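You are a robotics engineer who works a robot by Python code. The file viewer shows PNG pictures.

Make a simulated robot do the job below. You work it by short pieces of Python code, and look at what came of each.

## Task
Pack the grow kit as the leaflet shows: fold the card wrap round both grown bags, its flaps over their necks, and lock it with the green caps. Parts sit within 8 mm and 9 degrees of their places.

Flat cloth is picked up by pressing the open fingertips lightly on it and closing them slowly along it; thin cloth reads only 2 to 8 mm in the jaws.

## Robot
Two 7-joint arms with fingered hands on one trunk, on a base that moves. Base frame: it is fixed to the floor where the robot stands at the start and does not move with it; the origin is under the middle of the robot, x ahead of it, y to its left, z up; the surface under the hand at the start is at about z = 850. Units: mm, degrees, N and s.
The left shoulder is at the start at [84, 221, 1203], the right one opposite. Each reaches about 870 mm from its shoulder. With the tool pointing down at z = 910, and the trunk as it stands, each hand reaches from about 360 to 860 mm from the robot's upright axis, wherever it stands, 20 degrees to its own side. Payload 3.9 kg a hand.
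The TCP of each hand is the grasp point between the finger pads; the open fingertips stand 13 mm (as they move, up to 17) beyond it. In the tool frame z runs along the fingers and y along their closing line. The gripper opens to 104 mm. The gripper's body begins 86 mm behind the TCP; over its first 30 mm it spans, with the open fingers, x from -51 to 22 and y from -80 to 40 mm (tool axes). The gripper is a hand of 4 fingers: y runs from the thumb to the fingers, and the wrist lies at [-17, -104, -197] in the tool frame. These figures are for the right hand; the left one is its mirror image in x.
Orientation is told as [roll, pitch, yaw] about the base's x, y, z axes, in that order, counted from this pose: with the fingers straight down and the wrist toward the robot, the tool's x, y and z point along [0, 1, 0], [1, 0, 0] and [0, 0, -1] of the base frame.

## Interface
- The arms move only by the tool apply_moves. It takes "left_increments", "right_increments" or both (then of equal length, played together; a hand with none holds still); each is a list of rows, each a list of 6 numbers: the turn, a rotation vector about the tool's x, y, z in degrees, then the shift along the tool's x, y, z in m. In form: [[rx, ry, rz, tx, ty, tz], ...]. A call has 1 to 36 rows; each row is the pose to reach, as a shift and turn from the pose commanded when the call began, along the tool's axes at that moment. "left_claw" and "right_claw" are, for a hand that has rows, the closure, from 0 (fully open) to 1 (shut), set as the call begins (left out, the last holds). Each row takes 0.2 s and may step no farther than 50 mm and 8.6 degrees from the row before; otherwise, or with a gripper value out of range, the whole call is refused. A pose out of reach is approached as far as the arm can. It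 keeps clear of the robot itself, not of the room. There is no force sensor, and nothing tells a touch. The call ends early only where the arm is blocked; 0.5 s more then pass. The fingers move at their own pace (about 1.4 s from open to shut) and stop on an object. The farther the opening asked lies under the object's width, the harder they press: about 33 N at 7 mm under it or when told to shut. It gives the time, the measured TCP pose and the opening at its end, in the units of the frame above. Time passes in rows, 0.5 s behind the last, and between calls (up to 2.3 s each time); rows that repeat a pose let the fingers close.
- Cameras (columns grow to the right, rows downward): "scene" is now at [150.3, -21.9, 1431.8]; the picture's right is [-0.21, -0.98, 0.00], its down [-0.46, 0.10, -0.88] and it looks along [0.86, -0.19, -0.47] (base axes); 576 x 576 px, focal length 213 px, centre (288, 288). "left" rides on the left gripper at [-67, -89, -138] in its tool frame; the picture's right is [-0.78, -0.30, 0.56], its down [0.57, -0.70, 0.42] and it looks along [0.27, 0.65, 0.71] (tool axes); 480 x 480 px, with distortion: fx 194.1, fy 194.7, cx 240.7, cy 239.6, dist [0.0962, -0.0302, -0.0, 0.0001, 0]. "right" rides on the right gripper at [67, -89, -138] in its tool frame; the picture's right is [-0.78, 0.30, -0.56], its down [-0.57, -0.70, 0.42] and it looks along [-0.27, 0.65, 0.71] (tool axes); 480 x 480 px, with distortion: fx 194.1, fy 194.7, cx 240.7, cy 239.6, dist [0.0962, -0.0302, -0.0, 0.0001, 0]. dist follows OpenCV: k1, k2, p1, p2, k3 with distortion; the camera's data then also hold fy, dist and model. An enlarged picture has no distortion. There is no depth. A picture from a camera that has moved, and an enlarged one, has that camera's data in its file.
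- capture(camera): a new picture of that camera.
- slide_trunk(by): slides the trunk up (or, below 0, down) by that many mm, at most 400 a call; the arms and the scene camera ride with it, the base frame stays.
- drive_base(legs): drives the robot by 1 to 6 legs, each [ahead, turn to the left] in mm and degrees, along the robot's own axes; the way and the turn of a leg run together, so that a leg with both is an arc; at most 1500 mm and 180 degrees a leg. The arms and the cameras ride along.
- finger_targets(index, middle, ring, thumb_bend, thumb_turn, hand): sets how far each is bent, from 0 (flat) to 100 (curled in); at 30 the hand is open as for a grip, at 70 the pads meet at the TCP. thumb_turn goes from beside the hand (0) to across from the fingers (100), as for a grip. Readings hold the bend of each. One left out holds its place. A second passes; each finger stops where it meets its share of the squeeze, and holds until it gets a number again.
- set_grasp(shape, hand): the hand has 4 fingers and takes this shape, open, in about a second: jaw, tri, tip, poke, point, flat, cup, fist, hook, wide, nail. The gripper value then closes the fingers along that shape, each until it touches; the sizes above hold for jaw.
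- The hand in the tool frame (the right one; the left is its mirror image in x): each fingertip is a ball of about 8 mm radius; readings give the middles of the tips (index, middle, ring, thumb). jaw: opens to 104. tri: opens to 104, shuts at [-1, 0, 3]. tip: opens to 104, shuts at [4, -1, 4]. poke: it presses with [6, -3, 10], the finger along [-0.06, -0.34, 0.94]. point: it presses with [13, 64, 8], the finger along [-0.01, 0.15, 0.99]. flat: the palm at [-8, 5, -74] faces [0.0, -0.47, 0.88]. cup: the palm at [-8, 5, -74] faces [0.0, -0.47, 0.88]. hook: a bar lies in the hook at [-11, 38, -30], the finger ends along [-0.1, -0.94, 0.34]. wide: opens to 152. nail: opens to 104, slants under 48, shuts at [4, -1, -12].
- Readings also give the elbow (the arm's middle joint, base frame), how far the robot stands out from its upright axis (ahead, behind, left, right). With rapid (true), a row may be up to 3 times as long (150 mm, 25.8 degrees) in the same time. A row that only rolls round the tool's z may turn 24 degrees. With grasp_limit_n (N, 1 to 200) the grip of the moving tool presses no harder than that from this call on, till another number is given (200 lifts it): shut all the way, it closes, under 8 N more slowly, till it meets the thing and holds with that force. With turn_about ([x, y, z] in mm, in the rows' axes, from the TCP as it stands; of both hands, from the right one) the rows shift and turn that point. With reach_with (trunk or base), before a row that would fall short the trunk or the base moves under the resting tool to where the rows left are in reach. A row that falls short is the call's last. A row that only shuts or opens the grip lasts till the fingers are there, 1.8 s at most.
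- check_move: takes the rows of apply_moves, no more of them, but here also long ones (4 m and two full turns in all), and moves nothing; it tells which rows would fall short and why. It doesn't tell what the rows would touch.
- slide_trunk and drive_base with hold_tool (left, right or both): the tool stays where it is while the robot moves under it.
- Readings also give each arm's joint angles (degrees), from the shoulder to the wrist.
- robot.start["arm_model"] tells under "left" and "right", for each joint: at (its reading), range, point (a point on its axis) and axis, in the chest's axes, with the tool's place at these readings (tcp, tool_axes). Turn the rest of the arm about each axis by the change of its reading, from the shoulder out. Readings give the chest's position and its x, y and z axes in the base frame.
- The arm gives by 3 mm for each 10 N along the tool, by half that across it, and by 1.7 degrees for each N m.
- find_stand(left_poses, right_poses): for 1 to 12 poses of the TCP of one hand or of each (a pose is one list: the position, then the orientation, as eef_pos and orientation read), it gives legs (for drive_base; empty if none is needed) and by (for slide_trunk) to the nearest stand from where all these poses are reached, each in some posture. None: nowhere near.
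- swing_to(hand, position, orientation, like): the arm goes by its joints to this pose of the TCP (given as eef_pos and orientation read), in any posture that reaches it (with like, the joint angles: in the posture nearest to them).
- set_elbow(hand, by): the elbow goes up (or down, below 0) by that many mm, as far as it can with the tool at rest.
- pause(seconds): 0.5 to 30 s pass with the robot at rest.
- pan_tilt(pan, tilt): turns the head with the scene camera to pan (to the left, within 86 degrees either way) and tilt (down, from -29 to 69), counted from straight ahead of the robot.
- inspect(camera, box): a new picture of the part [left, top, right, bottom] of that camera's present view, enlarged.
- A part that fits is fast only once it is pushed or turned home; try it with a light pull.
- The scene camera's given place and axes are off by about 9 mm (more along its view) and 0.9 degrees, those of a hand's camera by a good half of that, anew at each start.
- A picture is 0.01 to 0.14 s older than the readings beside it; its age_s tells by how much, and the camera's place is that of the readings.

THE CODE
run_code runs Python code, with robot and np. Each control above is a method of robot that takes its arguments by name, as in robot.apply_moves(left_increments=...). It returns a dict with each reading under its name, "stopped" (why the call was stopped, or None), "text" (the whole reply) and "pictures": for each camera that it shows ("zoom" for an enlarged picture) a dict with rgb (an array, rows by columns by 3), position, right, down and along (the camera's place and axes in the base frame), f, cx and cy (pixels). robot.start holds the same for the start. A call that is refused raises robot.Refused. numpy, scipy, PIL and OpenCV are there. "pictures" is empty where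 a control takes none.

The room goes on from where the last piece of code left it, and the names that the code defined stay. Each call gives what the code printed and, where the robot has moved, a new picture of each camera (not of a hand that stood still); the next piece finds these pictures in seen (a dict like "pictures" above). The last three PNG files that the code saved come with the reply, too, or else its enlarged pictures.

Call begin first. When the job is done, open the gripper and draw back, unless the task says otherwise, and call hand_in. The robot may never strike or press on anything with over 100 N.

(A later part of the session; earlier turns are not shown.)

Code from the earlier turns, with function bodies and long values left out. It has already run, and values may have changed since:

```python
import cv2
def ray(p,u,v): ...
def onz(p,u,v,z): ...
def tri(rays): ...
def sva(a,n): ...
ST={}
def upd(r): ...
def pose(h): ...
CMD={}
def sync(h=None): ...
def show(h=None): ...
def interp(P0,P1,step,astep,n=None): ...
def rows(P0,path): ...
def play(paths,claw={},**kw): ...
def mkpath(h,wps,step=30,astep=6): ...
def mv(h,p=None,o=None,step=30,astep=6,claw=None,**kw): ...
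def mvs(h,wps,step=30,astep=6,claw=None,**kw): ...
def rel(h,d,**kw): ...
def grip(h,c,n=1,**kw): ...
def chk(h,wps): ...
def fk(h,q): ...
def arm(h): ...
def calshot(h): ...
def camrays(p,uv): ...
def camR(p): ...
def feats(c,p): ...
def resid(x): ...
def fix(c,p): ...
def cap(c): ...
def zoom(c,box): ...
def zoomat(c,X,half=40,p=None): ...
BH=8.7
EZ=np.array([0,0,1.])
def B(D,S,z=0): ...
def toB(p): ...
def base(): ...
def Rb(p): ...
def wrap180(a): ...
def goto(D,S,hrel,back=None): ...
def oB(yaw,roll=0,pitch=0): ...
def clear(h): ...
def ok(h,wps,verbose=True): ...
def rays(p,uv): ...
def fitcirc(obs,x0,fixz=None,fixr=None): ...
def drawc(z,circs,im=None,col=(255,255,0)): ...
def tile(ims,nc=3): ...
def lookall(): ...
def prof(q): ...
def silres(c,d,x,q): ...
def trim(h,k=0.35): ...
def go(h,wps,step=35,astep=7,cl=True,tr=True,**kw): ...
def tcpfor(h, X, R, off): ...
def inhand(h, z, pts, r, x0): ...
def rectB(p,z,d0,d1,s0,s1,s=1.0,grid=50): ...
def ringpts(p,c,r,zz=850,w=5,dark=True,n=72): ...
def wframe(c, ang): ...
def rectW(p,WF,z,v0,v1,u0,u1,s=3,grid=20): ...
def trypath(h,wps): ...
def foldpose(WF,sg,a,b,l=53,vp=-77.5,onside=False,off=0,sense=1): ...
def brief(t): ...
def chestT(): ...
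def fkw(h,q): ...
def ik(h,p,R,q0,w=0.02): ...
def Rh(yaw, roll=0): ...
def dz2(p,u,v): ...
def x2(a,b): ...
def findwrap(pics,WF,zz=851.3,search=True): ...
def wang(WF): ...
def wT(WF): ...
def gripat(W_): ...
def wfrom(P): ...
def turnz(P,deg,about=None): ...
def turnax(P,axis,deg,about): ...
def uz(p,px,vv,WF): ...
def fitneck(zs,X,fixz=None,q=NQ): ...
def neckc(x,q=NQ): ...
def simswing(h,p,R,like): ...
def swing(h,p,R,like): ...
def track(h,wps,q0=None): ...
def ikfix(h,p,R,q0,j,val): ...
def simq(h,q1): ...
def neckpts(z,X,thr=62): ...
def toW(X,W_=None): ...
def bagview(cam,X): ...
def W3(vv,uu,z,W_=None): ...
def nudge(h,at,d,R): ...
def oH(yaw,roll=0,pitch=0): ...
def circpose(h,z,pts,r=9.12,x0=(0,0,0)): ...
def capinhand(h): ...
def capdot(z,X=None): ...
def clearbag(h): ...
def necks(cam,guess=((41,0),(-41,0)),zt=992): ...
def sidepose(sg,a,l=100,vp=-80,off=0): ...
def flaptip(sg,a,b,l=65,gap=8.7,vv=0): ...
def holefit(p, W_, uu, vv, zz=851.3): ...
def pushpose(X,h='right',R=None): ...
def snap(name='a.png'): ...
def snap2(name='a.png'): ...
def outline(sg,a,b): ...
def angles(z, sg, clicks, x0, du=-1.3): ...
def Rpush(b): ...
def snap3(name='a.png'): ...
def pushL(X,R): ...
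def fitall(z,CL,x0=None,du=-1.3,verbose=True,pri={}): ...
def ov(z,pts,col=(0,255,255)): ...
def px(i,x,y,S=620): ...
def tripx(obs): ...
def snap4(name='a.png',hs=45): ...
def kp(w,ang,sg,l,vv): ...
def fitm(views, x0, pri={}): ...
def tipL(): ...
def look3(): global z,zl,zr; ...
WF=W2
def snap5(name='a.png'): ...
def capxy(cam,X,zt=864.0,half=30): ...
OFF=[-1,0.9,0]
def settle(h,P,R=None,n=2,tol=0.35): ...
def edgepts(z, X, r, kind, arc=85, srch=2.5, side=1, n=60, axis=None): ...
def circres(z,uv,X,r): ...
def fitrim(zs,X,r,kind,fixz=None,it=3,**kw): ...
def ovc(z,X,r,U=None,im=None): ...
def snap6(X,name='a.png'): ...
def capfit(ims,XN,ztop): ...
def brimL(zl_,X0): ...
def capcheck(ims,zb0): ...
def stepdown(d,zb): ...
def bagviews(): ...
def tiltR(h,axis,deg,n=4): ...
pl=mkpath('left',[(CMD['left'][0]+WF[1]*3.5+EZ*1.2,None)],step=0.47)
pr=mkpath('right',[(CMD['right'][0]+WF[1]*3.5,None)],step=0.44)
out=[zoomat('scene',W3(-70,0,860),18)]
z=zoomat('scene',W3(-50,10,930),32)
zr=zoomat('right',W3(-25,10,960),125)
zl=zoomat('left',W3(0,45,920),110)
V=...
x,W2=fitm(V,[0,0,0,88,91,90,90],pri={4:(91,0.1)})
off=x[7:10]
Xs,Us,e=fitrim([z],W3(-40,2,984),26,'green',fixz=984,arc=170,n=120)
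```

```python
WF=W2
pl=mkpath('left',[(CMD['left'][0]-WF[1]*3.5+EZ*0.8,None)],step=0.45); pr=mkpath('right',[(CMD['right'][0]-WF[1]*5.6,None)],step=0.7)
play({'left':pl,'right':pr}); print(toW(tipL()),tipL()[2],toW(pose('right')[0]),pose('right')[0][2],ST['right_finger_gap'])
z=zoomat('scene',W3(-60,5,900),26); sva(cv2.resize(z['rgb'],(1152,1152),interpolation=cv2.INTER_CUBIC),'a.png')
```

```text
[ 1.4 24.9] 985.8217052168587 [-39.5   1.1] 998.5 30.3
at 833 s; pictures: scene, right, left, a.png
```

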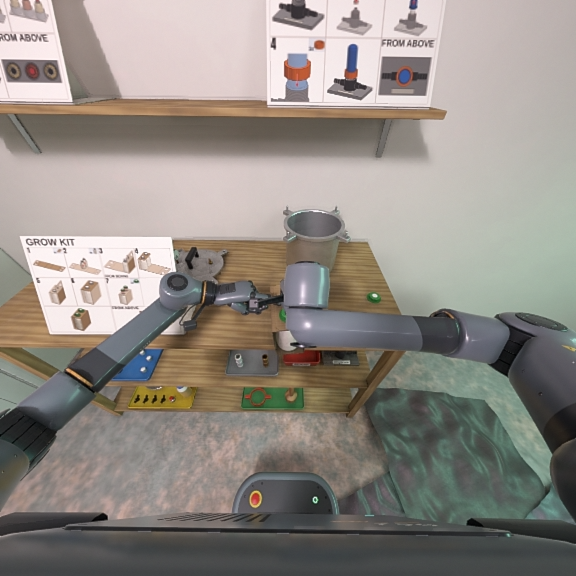

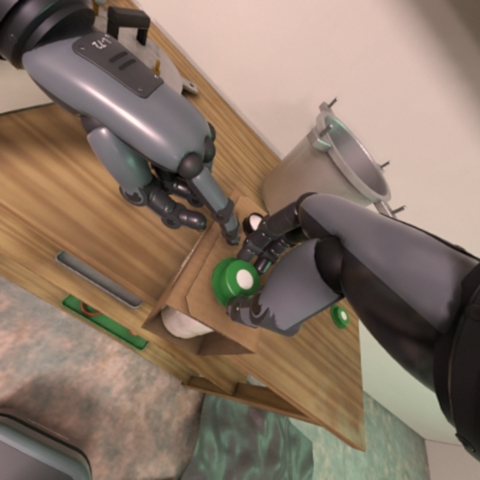

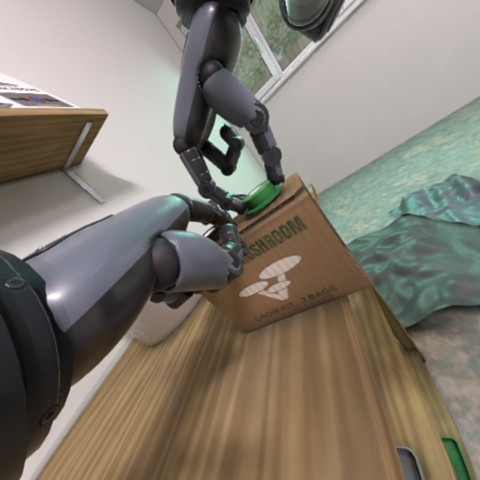

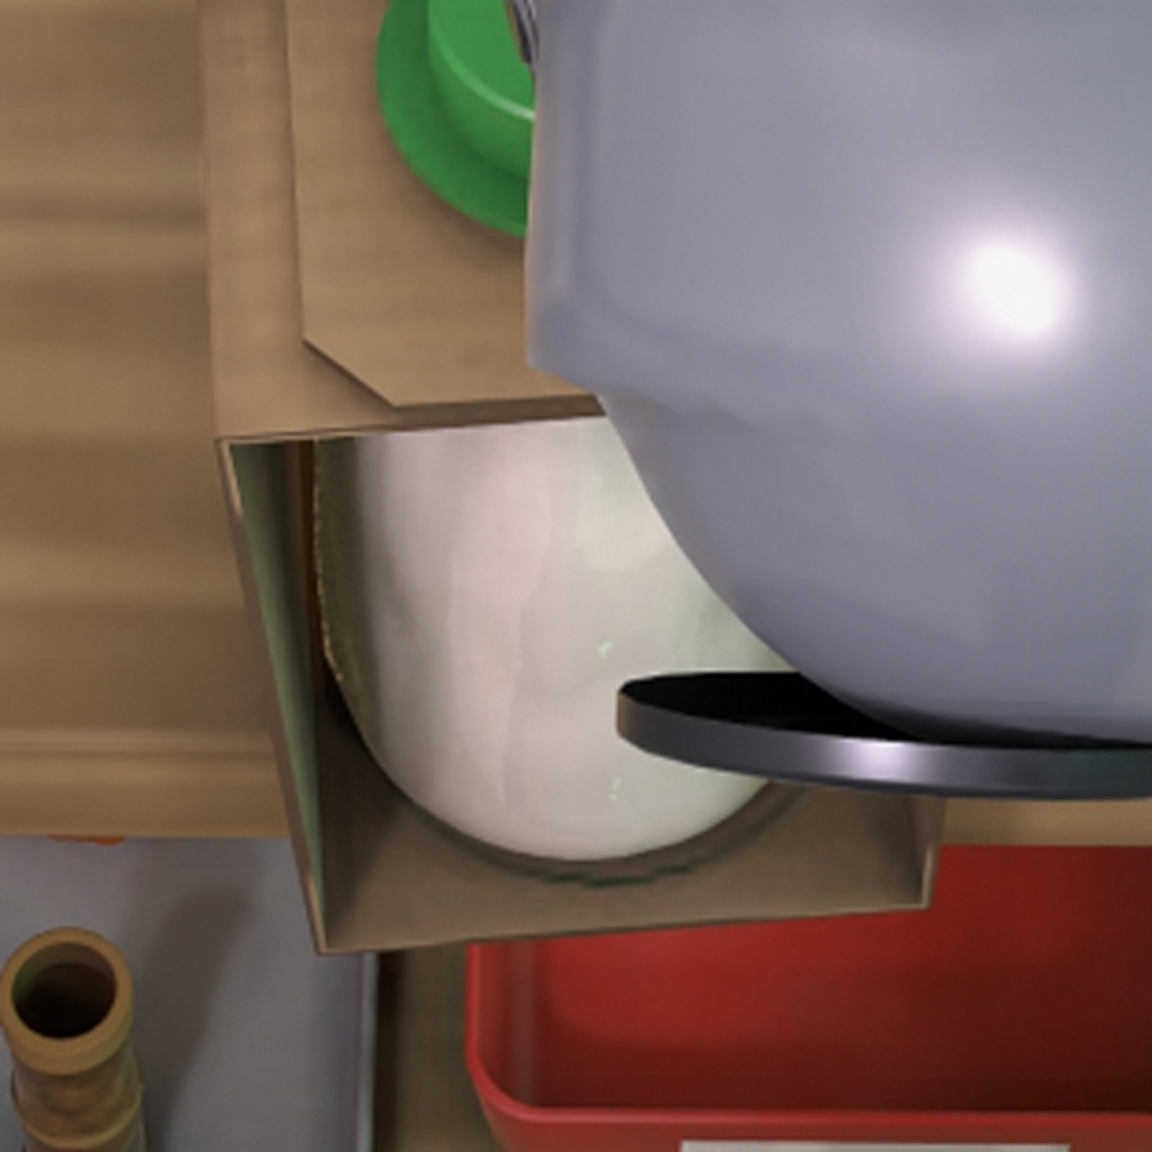

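```python
rel('right',-EZ*4.3,step=0.6); print(toW(pose('right')[0]),pose('right')[0][2])
rel('left',EZ*8+WF[1]*3,step=1.5); rel('left',EZ*10+WF[1]*25,step=6)
grip('right',0.6); grip('right',0.5); print(ST['right_finger_gap'],ST['right_fingertips'])
rel('right',EZ*15,step=3); rel('right',EZ*35,step=10)
go('right',[(W3(-20,-130,1050),oB(25))],step=20)
z=zoomat('scene',W3(-20,0,945),46); sva(cv2.resize(z['rgb'],(1152,1152),interpolation=cv2.INTER_CUBIC),'a.png')
zl=zoomat('left',W3(0,0,985),70); sva(cv2.resize(zl['rgb'],(960,960),interpolation=cv2.INTER_CUBIC),'b.png')
zr=zoomat('right',W3(0,0,930),80); sva(cv2.resize(zr['rgb'],(960,960),interpolation=cv2.INTER_CUBIC),'c.png')
```

```text
[-39.2   2.3] 996.6
49.9 [[9.2, 32.6, 4.0], [-10.8, 34.1, 3.8], [-30.2, -7.6, -54.3], [-0.4, -35.2, 2.5]]
right TCP(B) [  43.6 -744.3 1050.4] elbow [ -257.5 -1083.1  1214.7] clear leaflet/shelf {'upper': (733, 573), 'fore': (527, 368), 'hand': (432, 337), 'cam': (475, 435)}
at 845 s; pictures: scene, right, left, a.png, b.png, c.png
```

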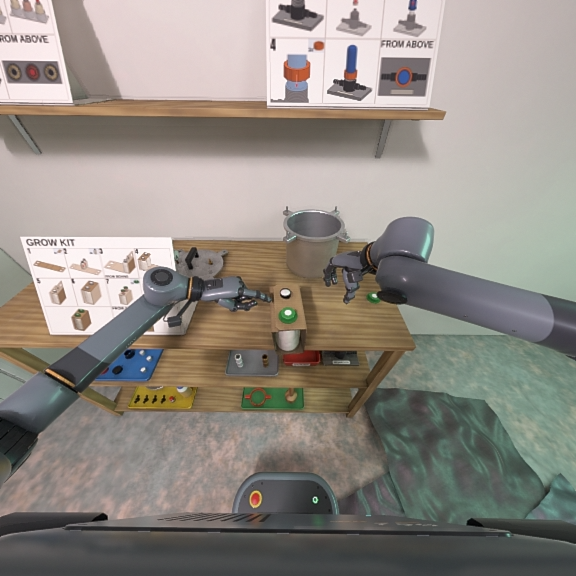

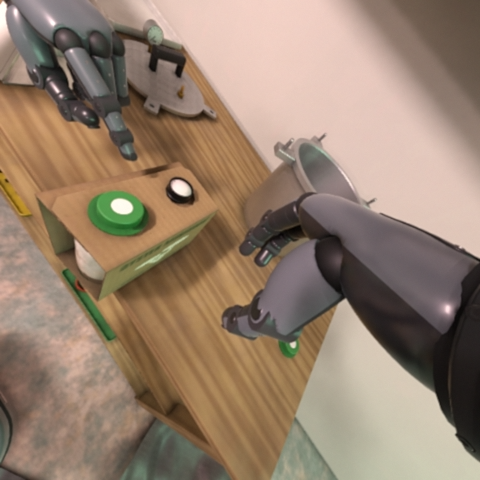

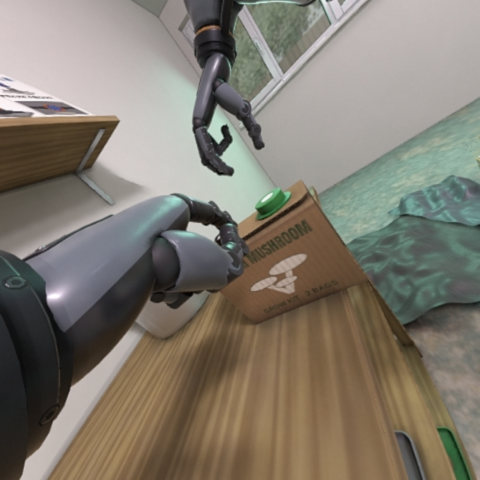

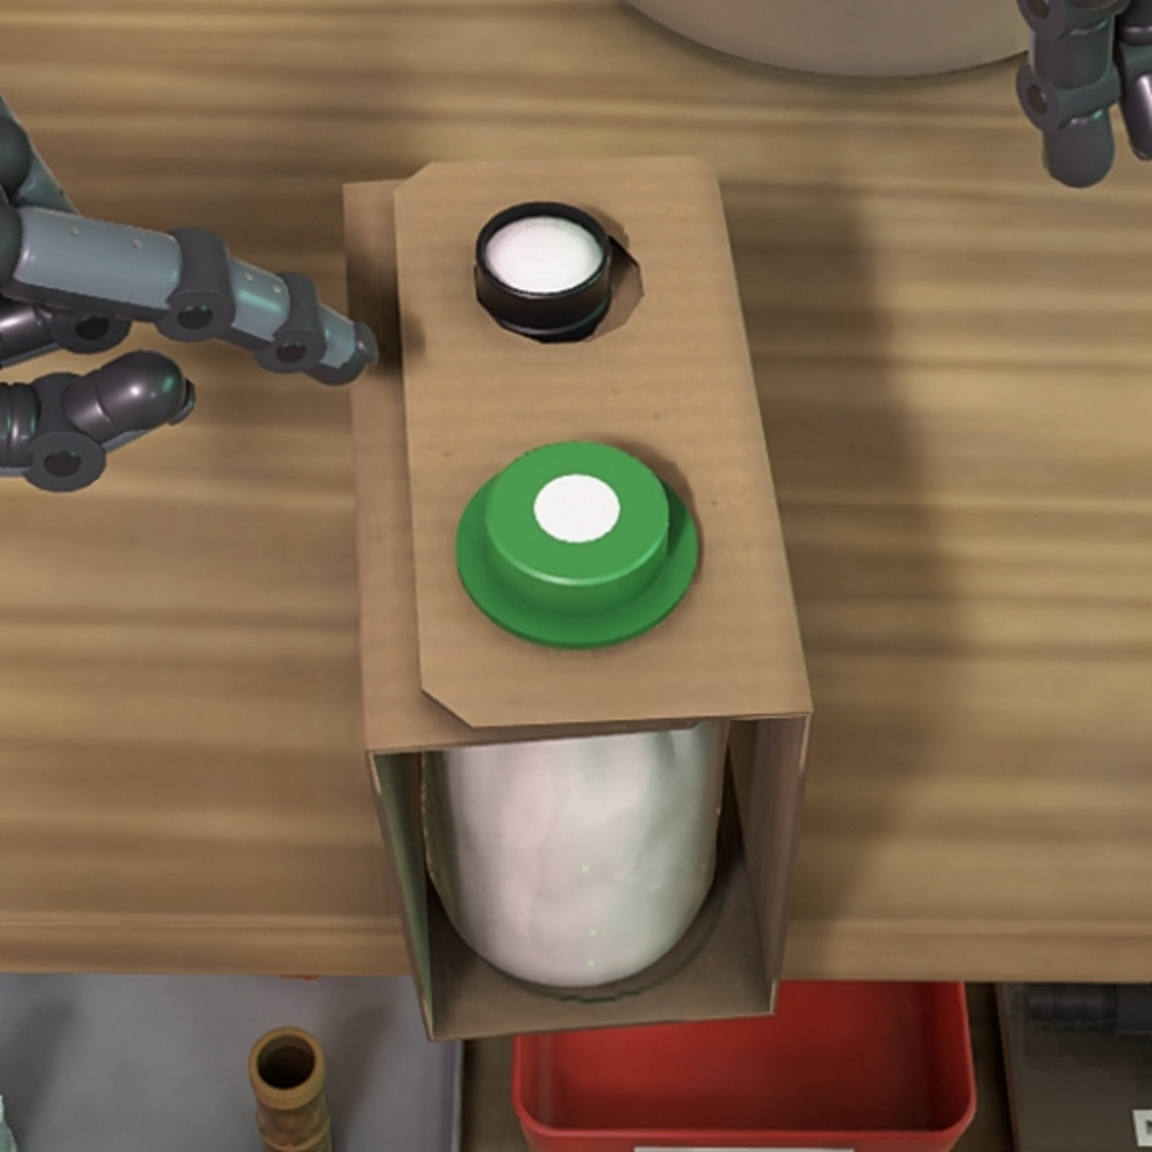

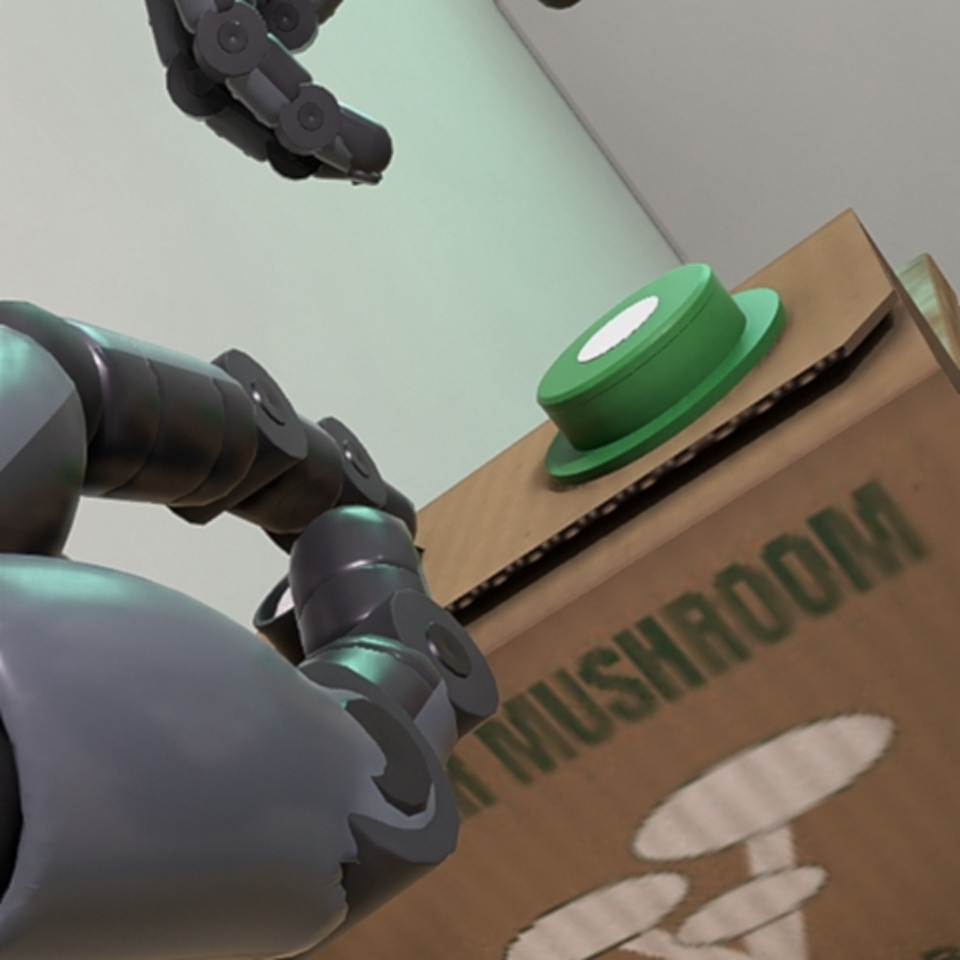

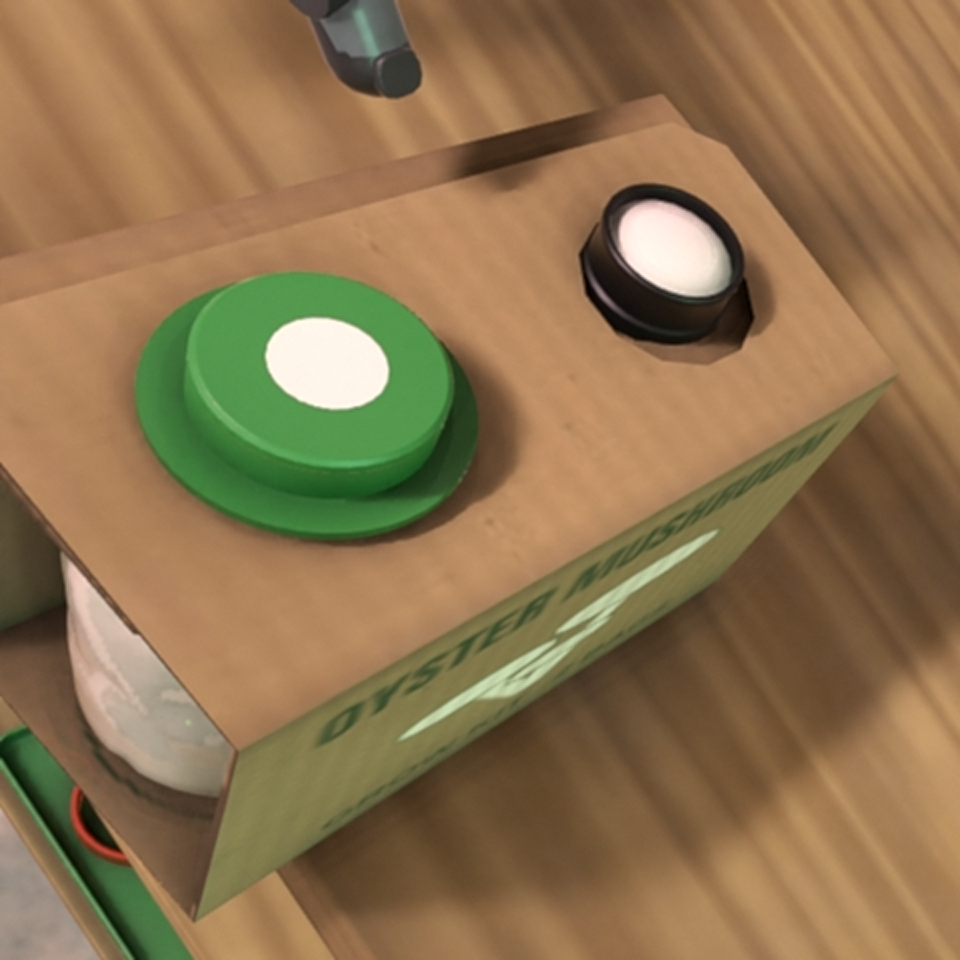

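```python
V=[(z,1152,[(1,0,-83,367,752),(1,0,83,343,184),(1,'b',-83,431,1039),(-1,'b',-83,773,1013),(-1,0,-83,811,712),(-1,0,83,714,156),(-1,80,-73,423,690),(-1,70,-83,473,726),(-1,80,73,394,191),(-1,70,83,432,162)]),
   (zr,960,[(1,0,83,662,96),(-1,0,83,894,378),(-1,0,-83,237,752),(-1,'b',-83,196,917),(-1,'b',83,719,578),(-1,70,83,727,146),(-1,80,73,672,124)]),
   (zl,960,[(1,0,-83,938,367),(-1,0,-83,851,210),(-1,70,-83,893,293),(-1,80,-73,845,346)])]
x,W2=fitm(V,[0,0,0,88,91,90,90],pri={4:(91,0.1)}); off=x[7:10]; offr=x[10:13]
WF=W2; print(toB(WF[0]),wang(WF)-BH)
cd=capdot(z,W3(-41,2,993)); c,e=fitcirc([(z,cd)],[*W3(-41,2,993),9.05],fixz=993+off[2]); print('near cap (scene)',toW(c[:3]-off),c[3])
cd=capdot(zr,W3(-41,2,993)); c,e=fitcirc([(zr,cd)],[*W3(-41,2,993),9.05],fixz=993+offr[2]); print('near cap (right)',toW(c[:3]-offr),c[3])
for zz,o in ((z,off),(zr,offr)):
    X,U,e=fitrim([zz],W3(41,2,991)+o,15.3,'dark',fixz=991+o[2]); print('far neck',toW(X-o),e,len(U[0]))
```

```text
dv,du,dth [ 0.8  0.4 -0.1] aL,bL,aR,bR [85.7 91.  90.  87.1] offs [-0.8 -1.3 -0.2  0.8  1.2  0.4 -0.1  0.2 -0.8] maxres 1.34
[  53.3 -615.3    0. ] 5.112279326304906
near cap (scene) [-38.3   3.7] 9.123402940570983
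near cap (right) [-39.4   5.1] 9.220476365065482
far neck [41.2  4.7] 0.065 57
far neck [41.2  5.3] 0.075 60
at 845 s; pictures: none, as the robot has not moved
```

```python
def onv(z,a,b,vv,S,off=np.zeros(3)):
    s=z['rgb'].shape[0]/S; o,d=ray(z,(a+.5)*s-.5,(b+.5)*s-.5); o=o-off; t=(vv-toW(o)[0])/(d@WF[2]); X=o+t*d; return np.r_[toW(X)[1],X[2]]
print('cam',toW(z['position']))
zz=zoomat('scene',W3(-60,0,880),17); sva(cv2.resize(zz['rgb'],(1152,1152),interpolation=cv2.INTER_CUBIC),'a.png')
for q in [(421,770),(722,770),(426,850),(716,850)]: print(q,onv(z,*q,-39,1152,off))
```

```text
cam [-393.7   38.8]
(421, 770) [ 39.8 898.1]
(722, 770) [-32.6 888.9]
(426, 850) [ 39.7 862.7]
(716, 850) [-32.9 852.8]
at 845 s; pictures: a.png
```

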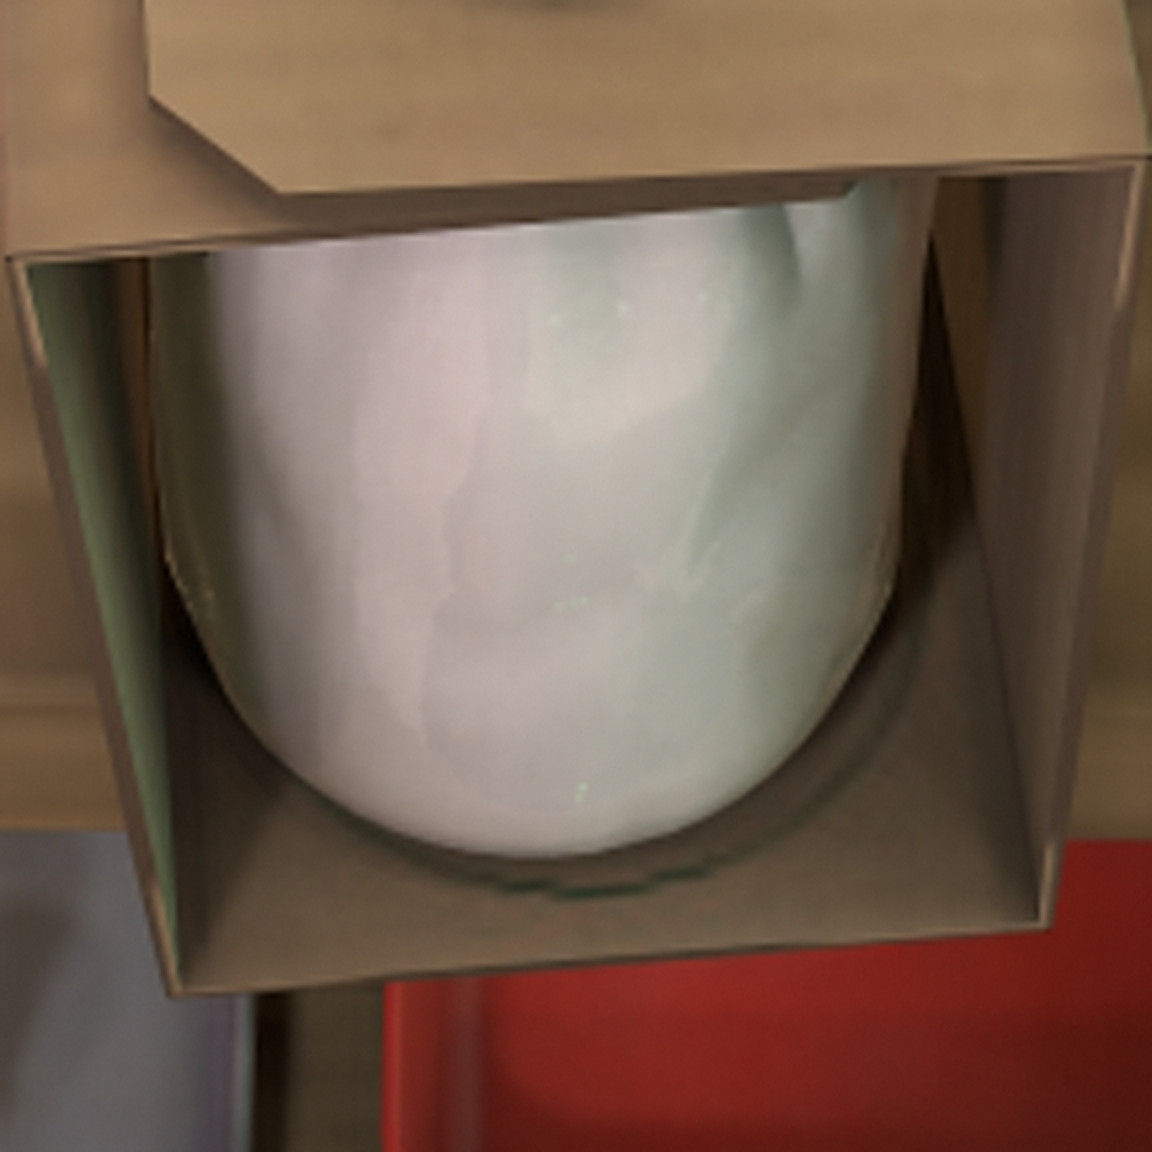

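```python
go('left',[(CMD['left'][0]+WF[1]*30-WF[2]*15+EZ*10,CMD['left'][1]),(W3(-15,145,985),oB(-45,0,-30))],step=15)
Rc=oB(25); C2=B(200,-939.5,864)
print(trypath('right',[(C2+EZ*80,Rc),(C2,Rc),(C2+EZ*170,Rc),(W3(41,-60,1040),oB(95)),(W3(41,4,1040),oB(95)),(W3(41,4,990),oB(95))]))
go('right',[(B(170,-900,1030),Rc),(tcpfor('right',C2+EZ*80,Rc,OFF),Rc)],step=30); go('right',[(tcpfor('right',C2+EZ*28,Rc,OFF),Rc)],step=10,cl=False); grip('right',0.47,grasp_limit_n=10); show('right')
x,e,z=capxy('right',C2,half=40); print(toB(x[:3]),x[3],e)
zl=zoomat('left',W3(41,4,985),60); sva(cv2.resize(zl['rgb'],(720,720),interpolation=cv2.INTER_CUBIC),'b.png')
```

```text
left TCP(B) [  29.1 -478.8  982.6] elbow [-325.4 -170.2 1077.6] clear leaflet/shelf {'upper': (365, 682), 'fore': (106, 400), 'hand': (99, 402), 'cam': (181, 508)}
left TCP(B) [  23.9 -473.   986.9] elbow [-377.6 -133.  1114.6] clear leaflet/shelf {'upper': (429, 712), 'fore': (190, 474), 'hand': (149, 422), 'cam': (251, 549)}
every row is in reach
right TCP(B) [ 169.1 -900.4 1029.3] elbow [ -249.3 -1081.7  1219.9] clear leaflet/shelf {'upper': (731, 564), 'fore': (636, 259), 'hand': (570, 255), 'cam': (578, 336)}
right TCP(B) [ 195.5 -939.6  943.1] elbow [ -233.2 -1063.   1186.9] clear leaflet/shelf {'upper': (731, 557), 'fore': (660, 286), 'hand': (611, 288), 'cam': (605, 374)}
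right pos [ 789.1 -831.6  891.6] ori [-0.3  0.2 33.8] gap 54.6 err [ 1.7 -1.3 -0.2] elb [  380.8 -1005.4  1163.2] q [ 43.9  60.1 -52.4  79.4  74.3 -42.1  -1.2]
[ 200.3 -939.4  864. ] 9.117439531720235 0.02718555585958944
at 853 s; pictures: scene, right, left, b.png
```

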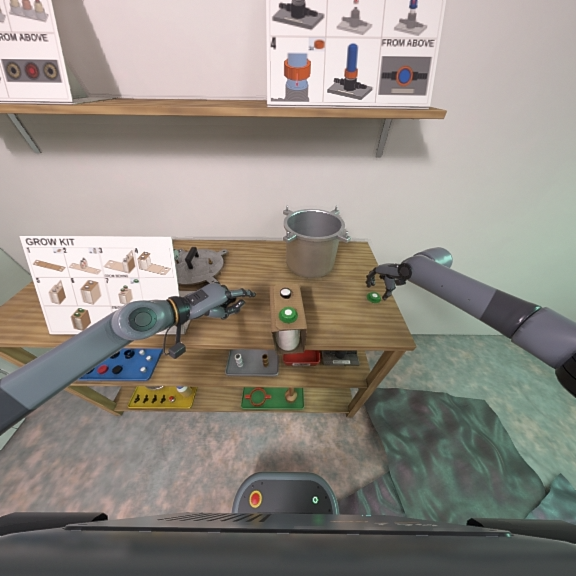

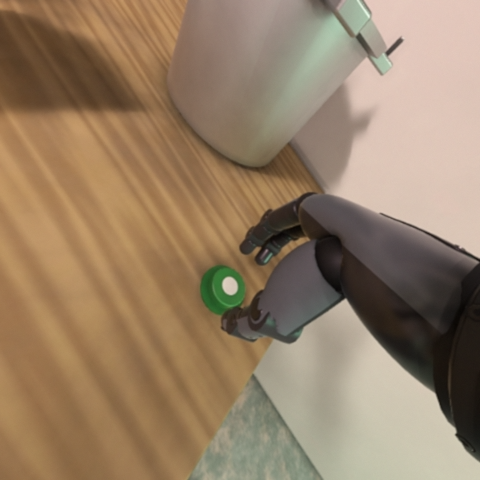

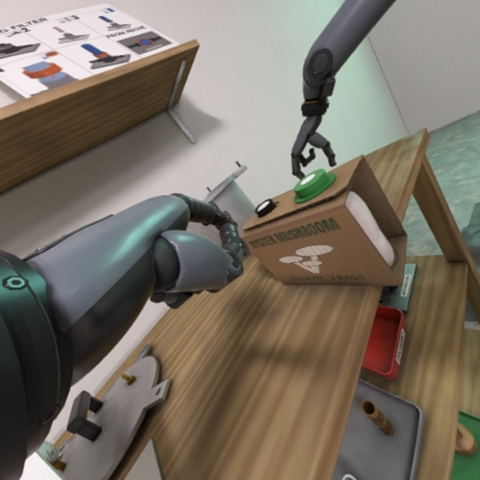

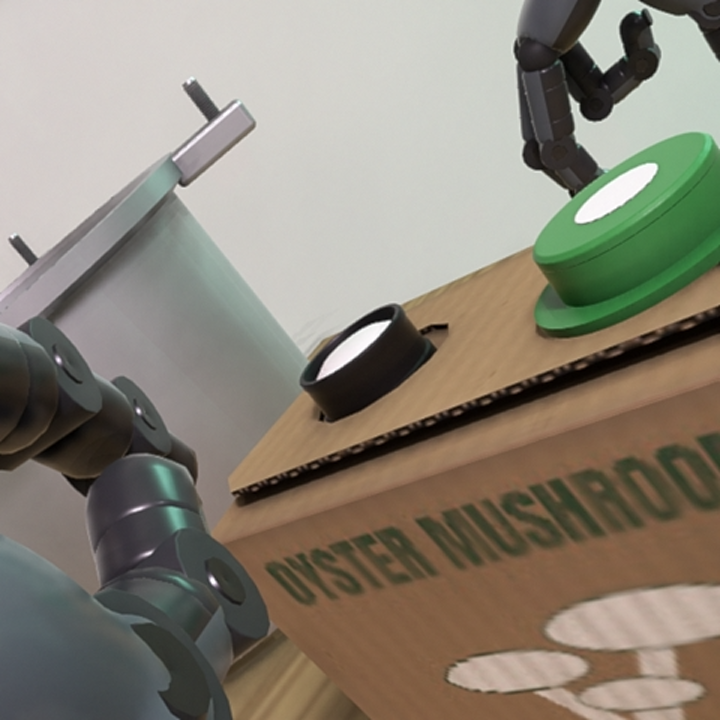

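```python
C2=B(199.8,-939.5,864); P=tcpfor('right',C2+EZ*0.8,Rc,OFF)
mv('right',P+EZ*6,Rc,step=6); mv('right',P+EZ*0.5,Rc,step=2); print(settle('right',P,n=1,tol=1.0)); show('right')
grip('right',1.0,grasp_limit_n=10); print(ST['right_finger_gap'],ST['right_fingertips'])
z0,o=capinhand('right')
rel('right',(0,0,12),step=3); rel('right',(0,0,40),step=10); print(ST['right_finger_gap']); z1,o=capinhand('right')
Rk=oB(wang(WF)-BH+90)
go('right',[(B(170,-900,1040),oB(35)),(W3(41,-110,1040),oB(80)),(W3(41,-28,1035),Rk)],step=22); show('right'); z1,o=capinhand('right')
XN=W3(41.2,4.8,991)
ims=[zoomat('scene',XN+EZ*10,20),zoomat('right',XN,35),zoomat('left',XN+EZ*8,30)]
sva(tile([cv2.resize(i['rgb'],(640,640),interpolation=cv2.INTER_CUBIC) for i in ims]),'a.png')
```

```text
[-1.1  0.2  0.7]
right pos [ 785.1 -829.4  865.5] ori [ 0.3 -0.1 33.6] gap 54.8 err [-1.7  0.2  1.3] elb [ 380.1 -998.6 1149.4] q [ 42.7  57.5 -53.   76.3  74.1 -39.7  -2.9]
33.7 [[8.3, 21.8, 4.5], [-11.1, 25.3, 4.0], [-29.9, -6.7, -55.5], [0.4, -27.5, 3.4]]
cap in hand (centre, axis lean x,y deg) (array([ 0.7, -0.5,  0.8]), array([-0.5, -1.7]), 0.023)
32.8
cap in hand (centre, axis lean x,y deg) (array([ 0.1, -0.1,  1.9]), array([-0. , -1.9]), 0.018)
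right TCP(B) [ 170.7 -899.6 1040.2] elbow [ -243.1 -1076.9  1227. ] clear leaflet/shelf {'upper': (731, 556), 'fore': (646, 243), 'hand': (568, 241), 'cam': (596, 331)}
right TCP(B) [ 103.4 -722.  1041.7] elbow [ -186.  -1025.8  1203.1] clear leaflet/shelf {'upper': (729, 507), 'fore': (505, 235), 'hand': (390, 237), 'cam': (512, 361)}
right TCP(B) [  94.9 -638.7 1034.2] elbow [-145.8 -968.8 1197.4] clear leaflet/shelf {'upper': (693, 471), 'fore': (419, 222), 'hand': (306, 224), 'cam': (445, 353)}
right pos [ 638.3 -548.5 1034.2] ori [  0.1   0.1 103.6] gap 30.5 err [-1.2  0.4 -0.5] elb [ 447.7 -913.1 1196.3] q [ 63.9  44.1 -51.1  92.  100.4 -73.  -41.8]
cap in hand (centre, axis lean x,y deg) (array([-1.6,  0.4,  0.3]), array([ 0.2, -0.8]), 0.02)
at 865 s; pictures: scene, right, a.png
```

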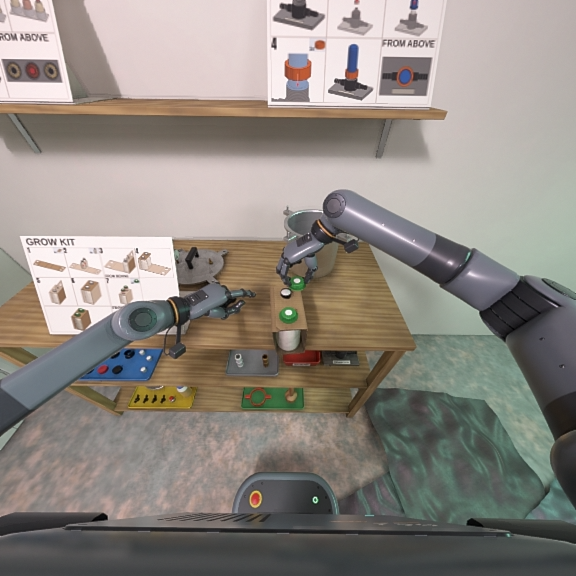

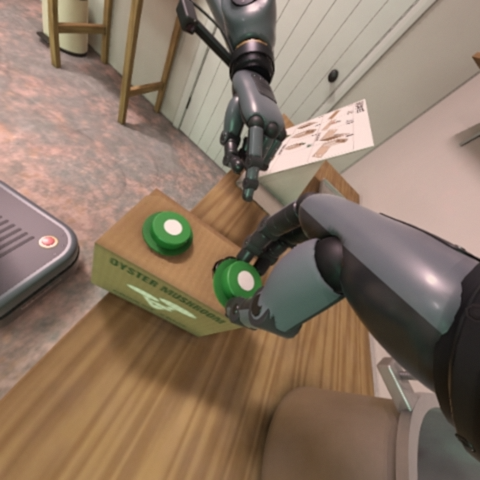

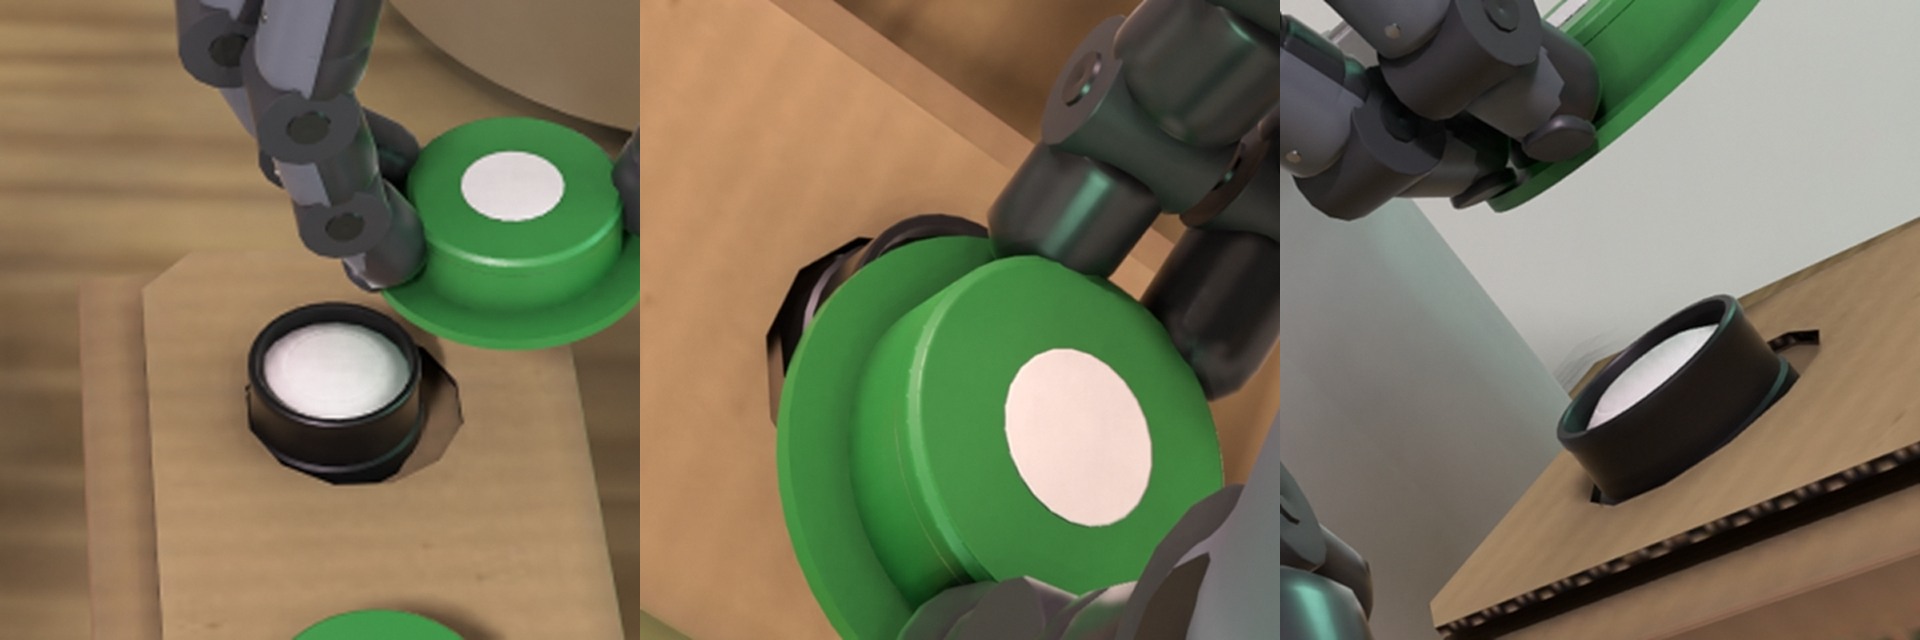

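```python
XN2,U,e=fitrim([ims[0],ims[2]],XN,15.3,'dark'); print('neck',toW(XN2),XN2[2],e,[len(u) for u in U])
NZ=[ims[0],ims[2]]
# each camera's own ray to the neck centre
NR=[]
for z in NZ:
    X,u_,e=fitrim([z],XN2,15.3,'dark',fixz=XN2[2]); NR.append((np.array(z['position']),(X-z['position'])/np.linalg.norm(X-z['position']))); print(toW(X),e)
XN,e=tri(NR); print('tri',toW(XN),XN[2],e)
i0=[ovc(z,XN,15.3,u) for z,u in zip(NZ,U)]
P=W3(41.2,5,991+20)-Rk@np.array([-0.5,0.3,1.0])
go('right',[(P+EZ*14,Rk)],step=6,cl=False); mv('right',P,Rk,step=3); show('right')
def capL(zb0):
    zs=zoomat('scene',XN+EZ*8,16); zl_=zoomat('left',XN+EZ*6,30); R_=[]; ims_=[]
    Xb,U,e=fitrim([zs,zl_],np.r_[XN[:2],zb0],26.2,'green',arc=88,side=-1)
    for z in (zs,zl_):
        X,u_,e1=fitrim([z],Xb,26.2,'green',fixz=Xb[2],arc=88,side=-1); R_.append((np.array(z['position']),(X-z['position'])/np.linalg.norm(X-z['position'])))
    Xt,et=tri(R_); print('brim: joint fit rel neck',toW(Xb)-toW(XN),(Xb[2]-XN[2]).round(2),e,'| tri',toW(Xt)-toW(XN),(Xt[2]-XN[2]).round(2),np.round(et,1))
    return Xt,[ovc(z,XN,15.3,None,ovc(z,Xt,26.2,u)) for z,u in zip((zs,zl_),U)]
Xt,i1=capL(XN[2]+6)
sva(tile([cv2.resize(i,(640,640),interpolation=cv2.INTER_CUBIC) for i in i0+i1],2),'a.png')
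```

```text
neck [40.7  2.9] 990.038431464584 0.116 [55, 46]
[40.7  2.9] 0.054
[42.   3.1] 0.046
tri [41.5  3.1] 989.824319810268 [0.4739667577071701, 0.47396675770742674]
right pos [ 633.  -516.9 1010.8] ori [  0.1  -0.1 104. ] gap 30.3 err [ 1.   0.5 -1.2] elb [ 454.8 -887.3 1183.6] q [ 63.8  39.2 -53.4  89.7  97.2 -70.6 -41. ]
brim: joint fit rel neck [-0.6  0.2] 6.04 0.098 | tri [0.3 0.3] 5.7 [0.5 0.5]
at 868 s; pictures: scene, right, a.png
```

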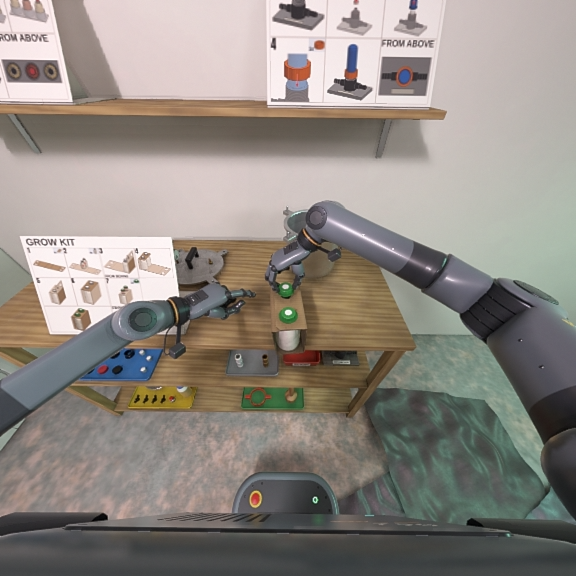

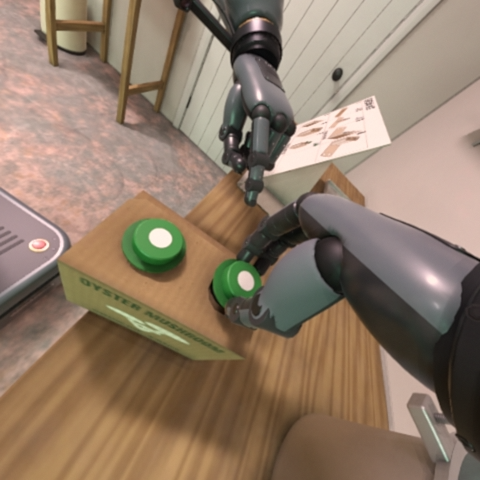

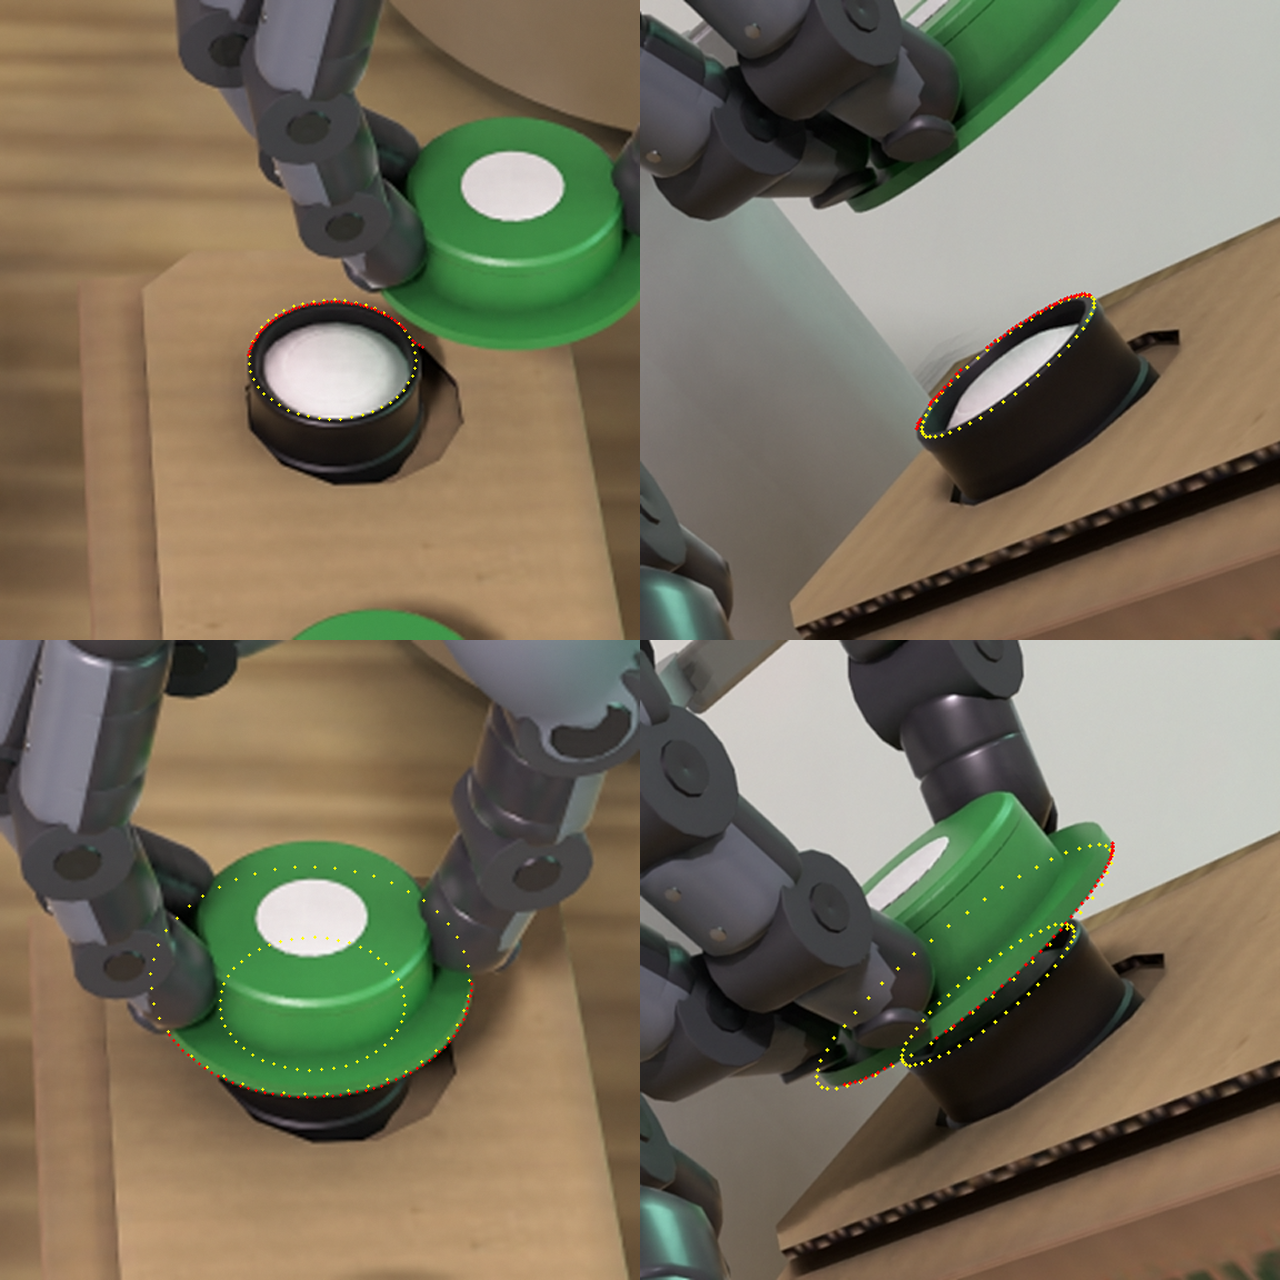

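```python
zb=Xt[2]
for d in (4,4,3):
    rel('right',-EZ*d,step=0.8); Xt,i1=capL(zb-d); zb=Xt[2]; print('  cmd',CMD['right'][0][2].round(2),'tcp',toW(pose('right')[0]),pose('right')[0][2],'cmd-brim',(CMD['right'][0][2]-zb).round(2),ST['right_finger_gap'])
sva(tile([cv2.resize(i,(800,800),interpolation=cv2.INTER_CUBIC) for i in i1],2),'a.png')
```

```text
brim: joint fit rel neck [-0.5  0.7] 2.75 0.098 | tri [0.3 0.8] 2.51 [0.4 0.4]
  cmd 1008.0 tcp [41.1  6. ] 1007.9 cmd-brim 15.67 30.3
brim: joint fit rel neck [-0.6  0.4] -1.36 0.331 | tri [2.6 0.6] -2.84 [1.5 1.5]
  cmd 1004.0 tcp [41.4  5. ] 1004.0 cmd-brim 17.02 29.0
brim: joint fit rel neck [-1.6  0.6] -3.73 0.133 | tri [-0.8  0.7] -4.25 [0.3 0.3]
  cmd 1001.0 tcp [40.6  5. ] 1000.9 cmd-brim 15.43 28.4
at 871 s; pictures: scene, right, a.png
```

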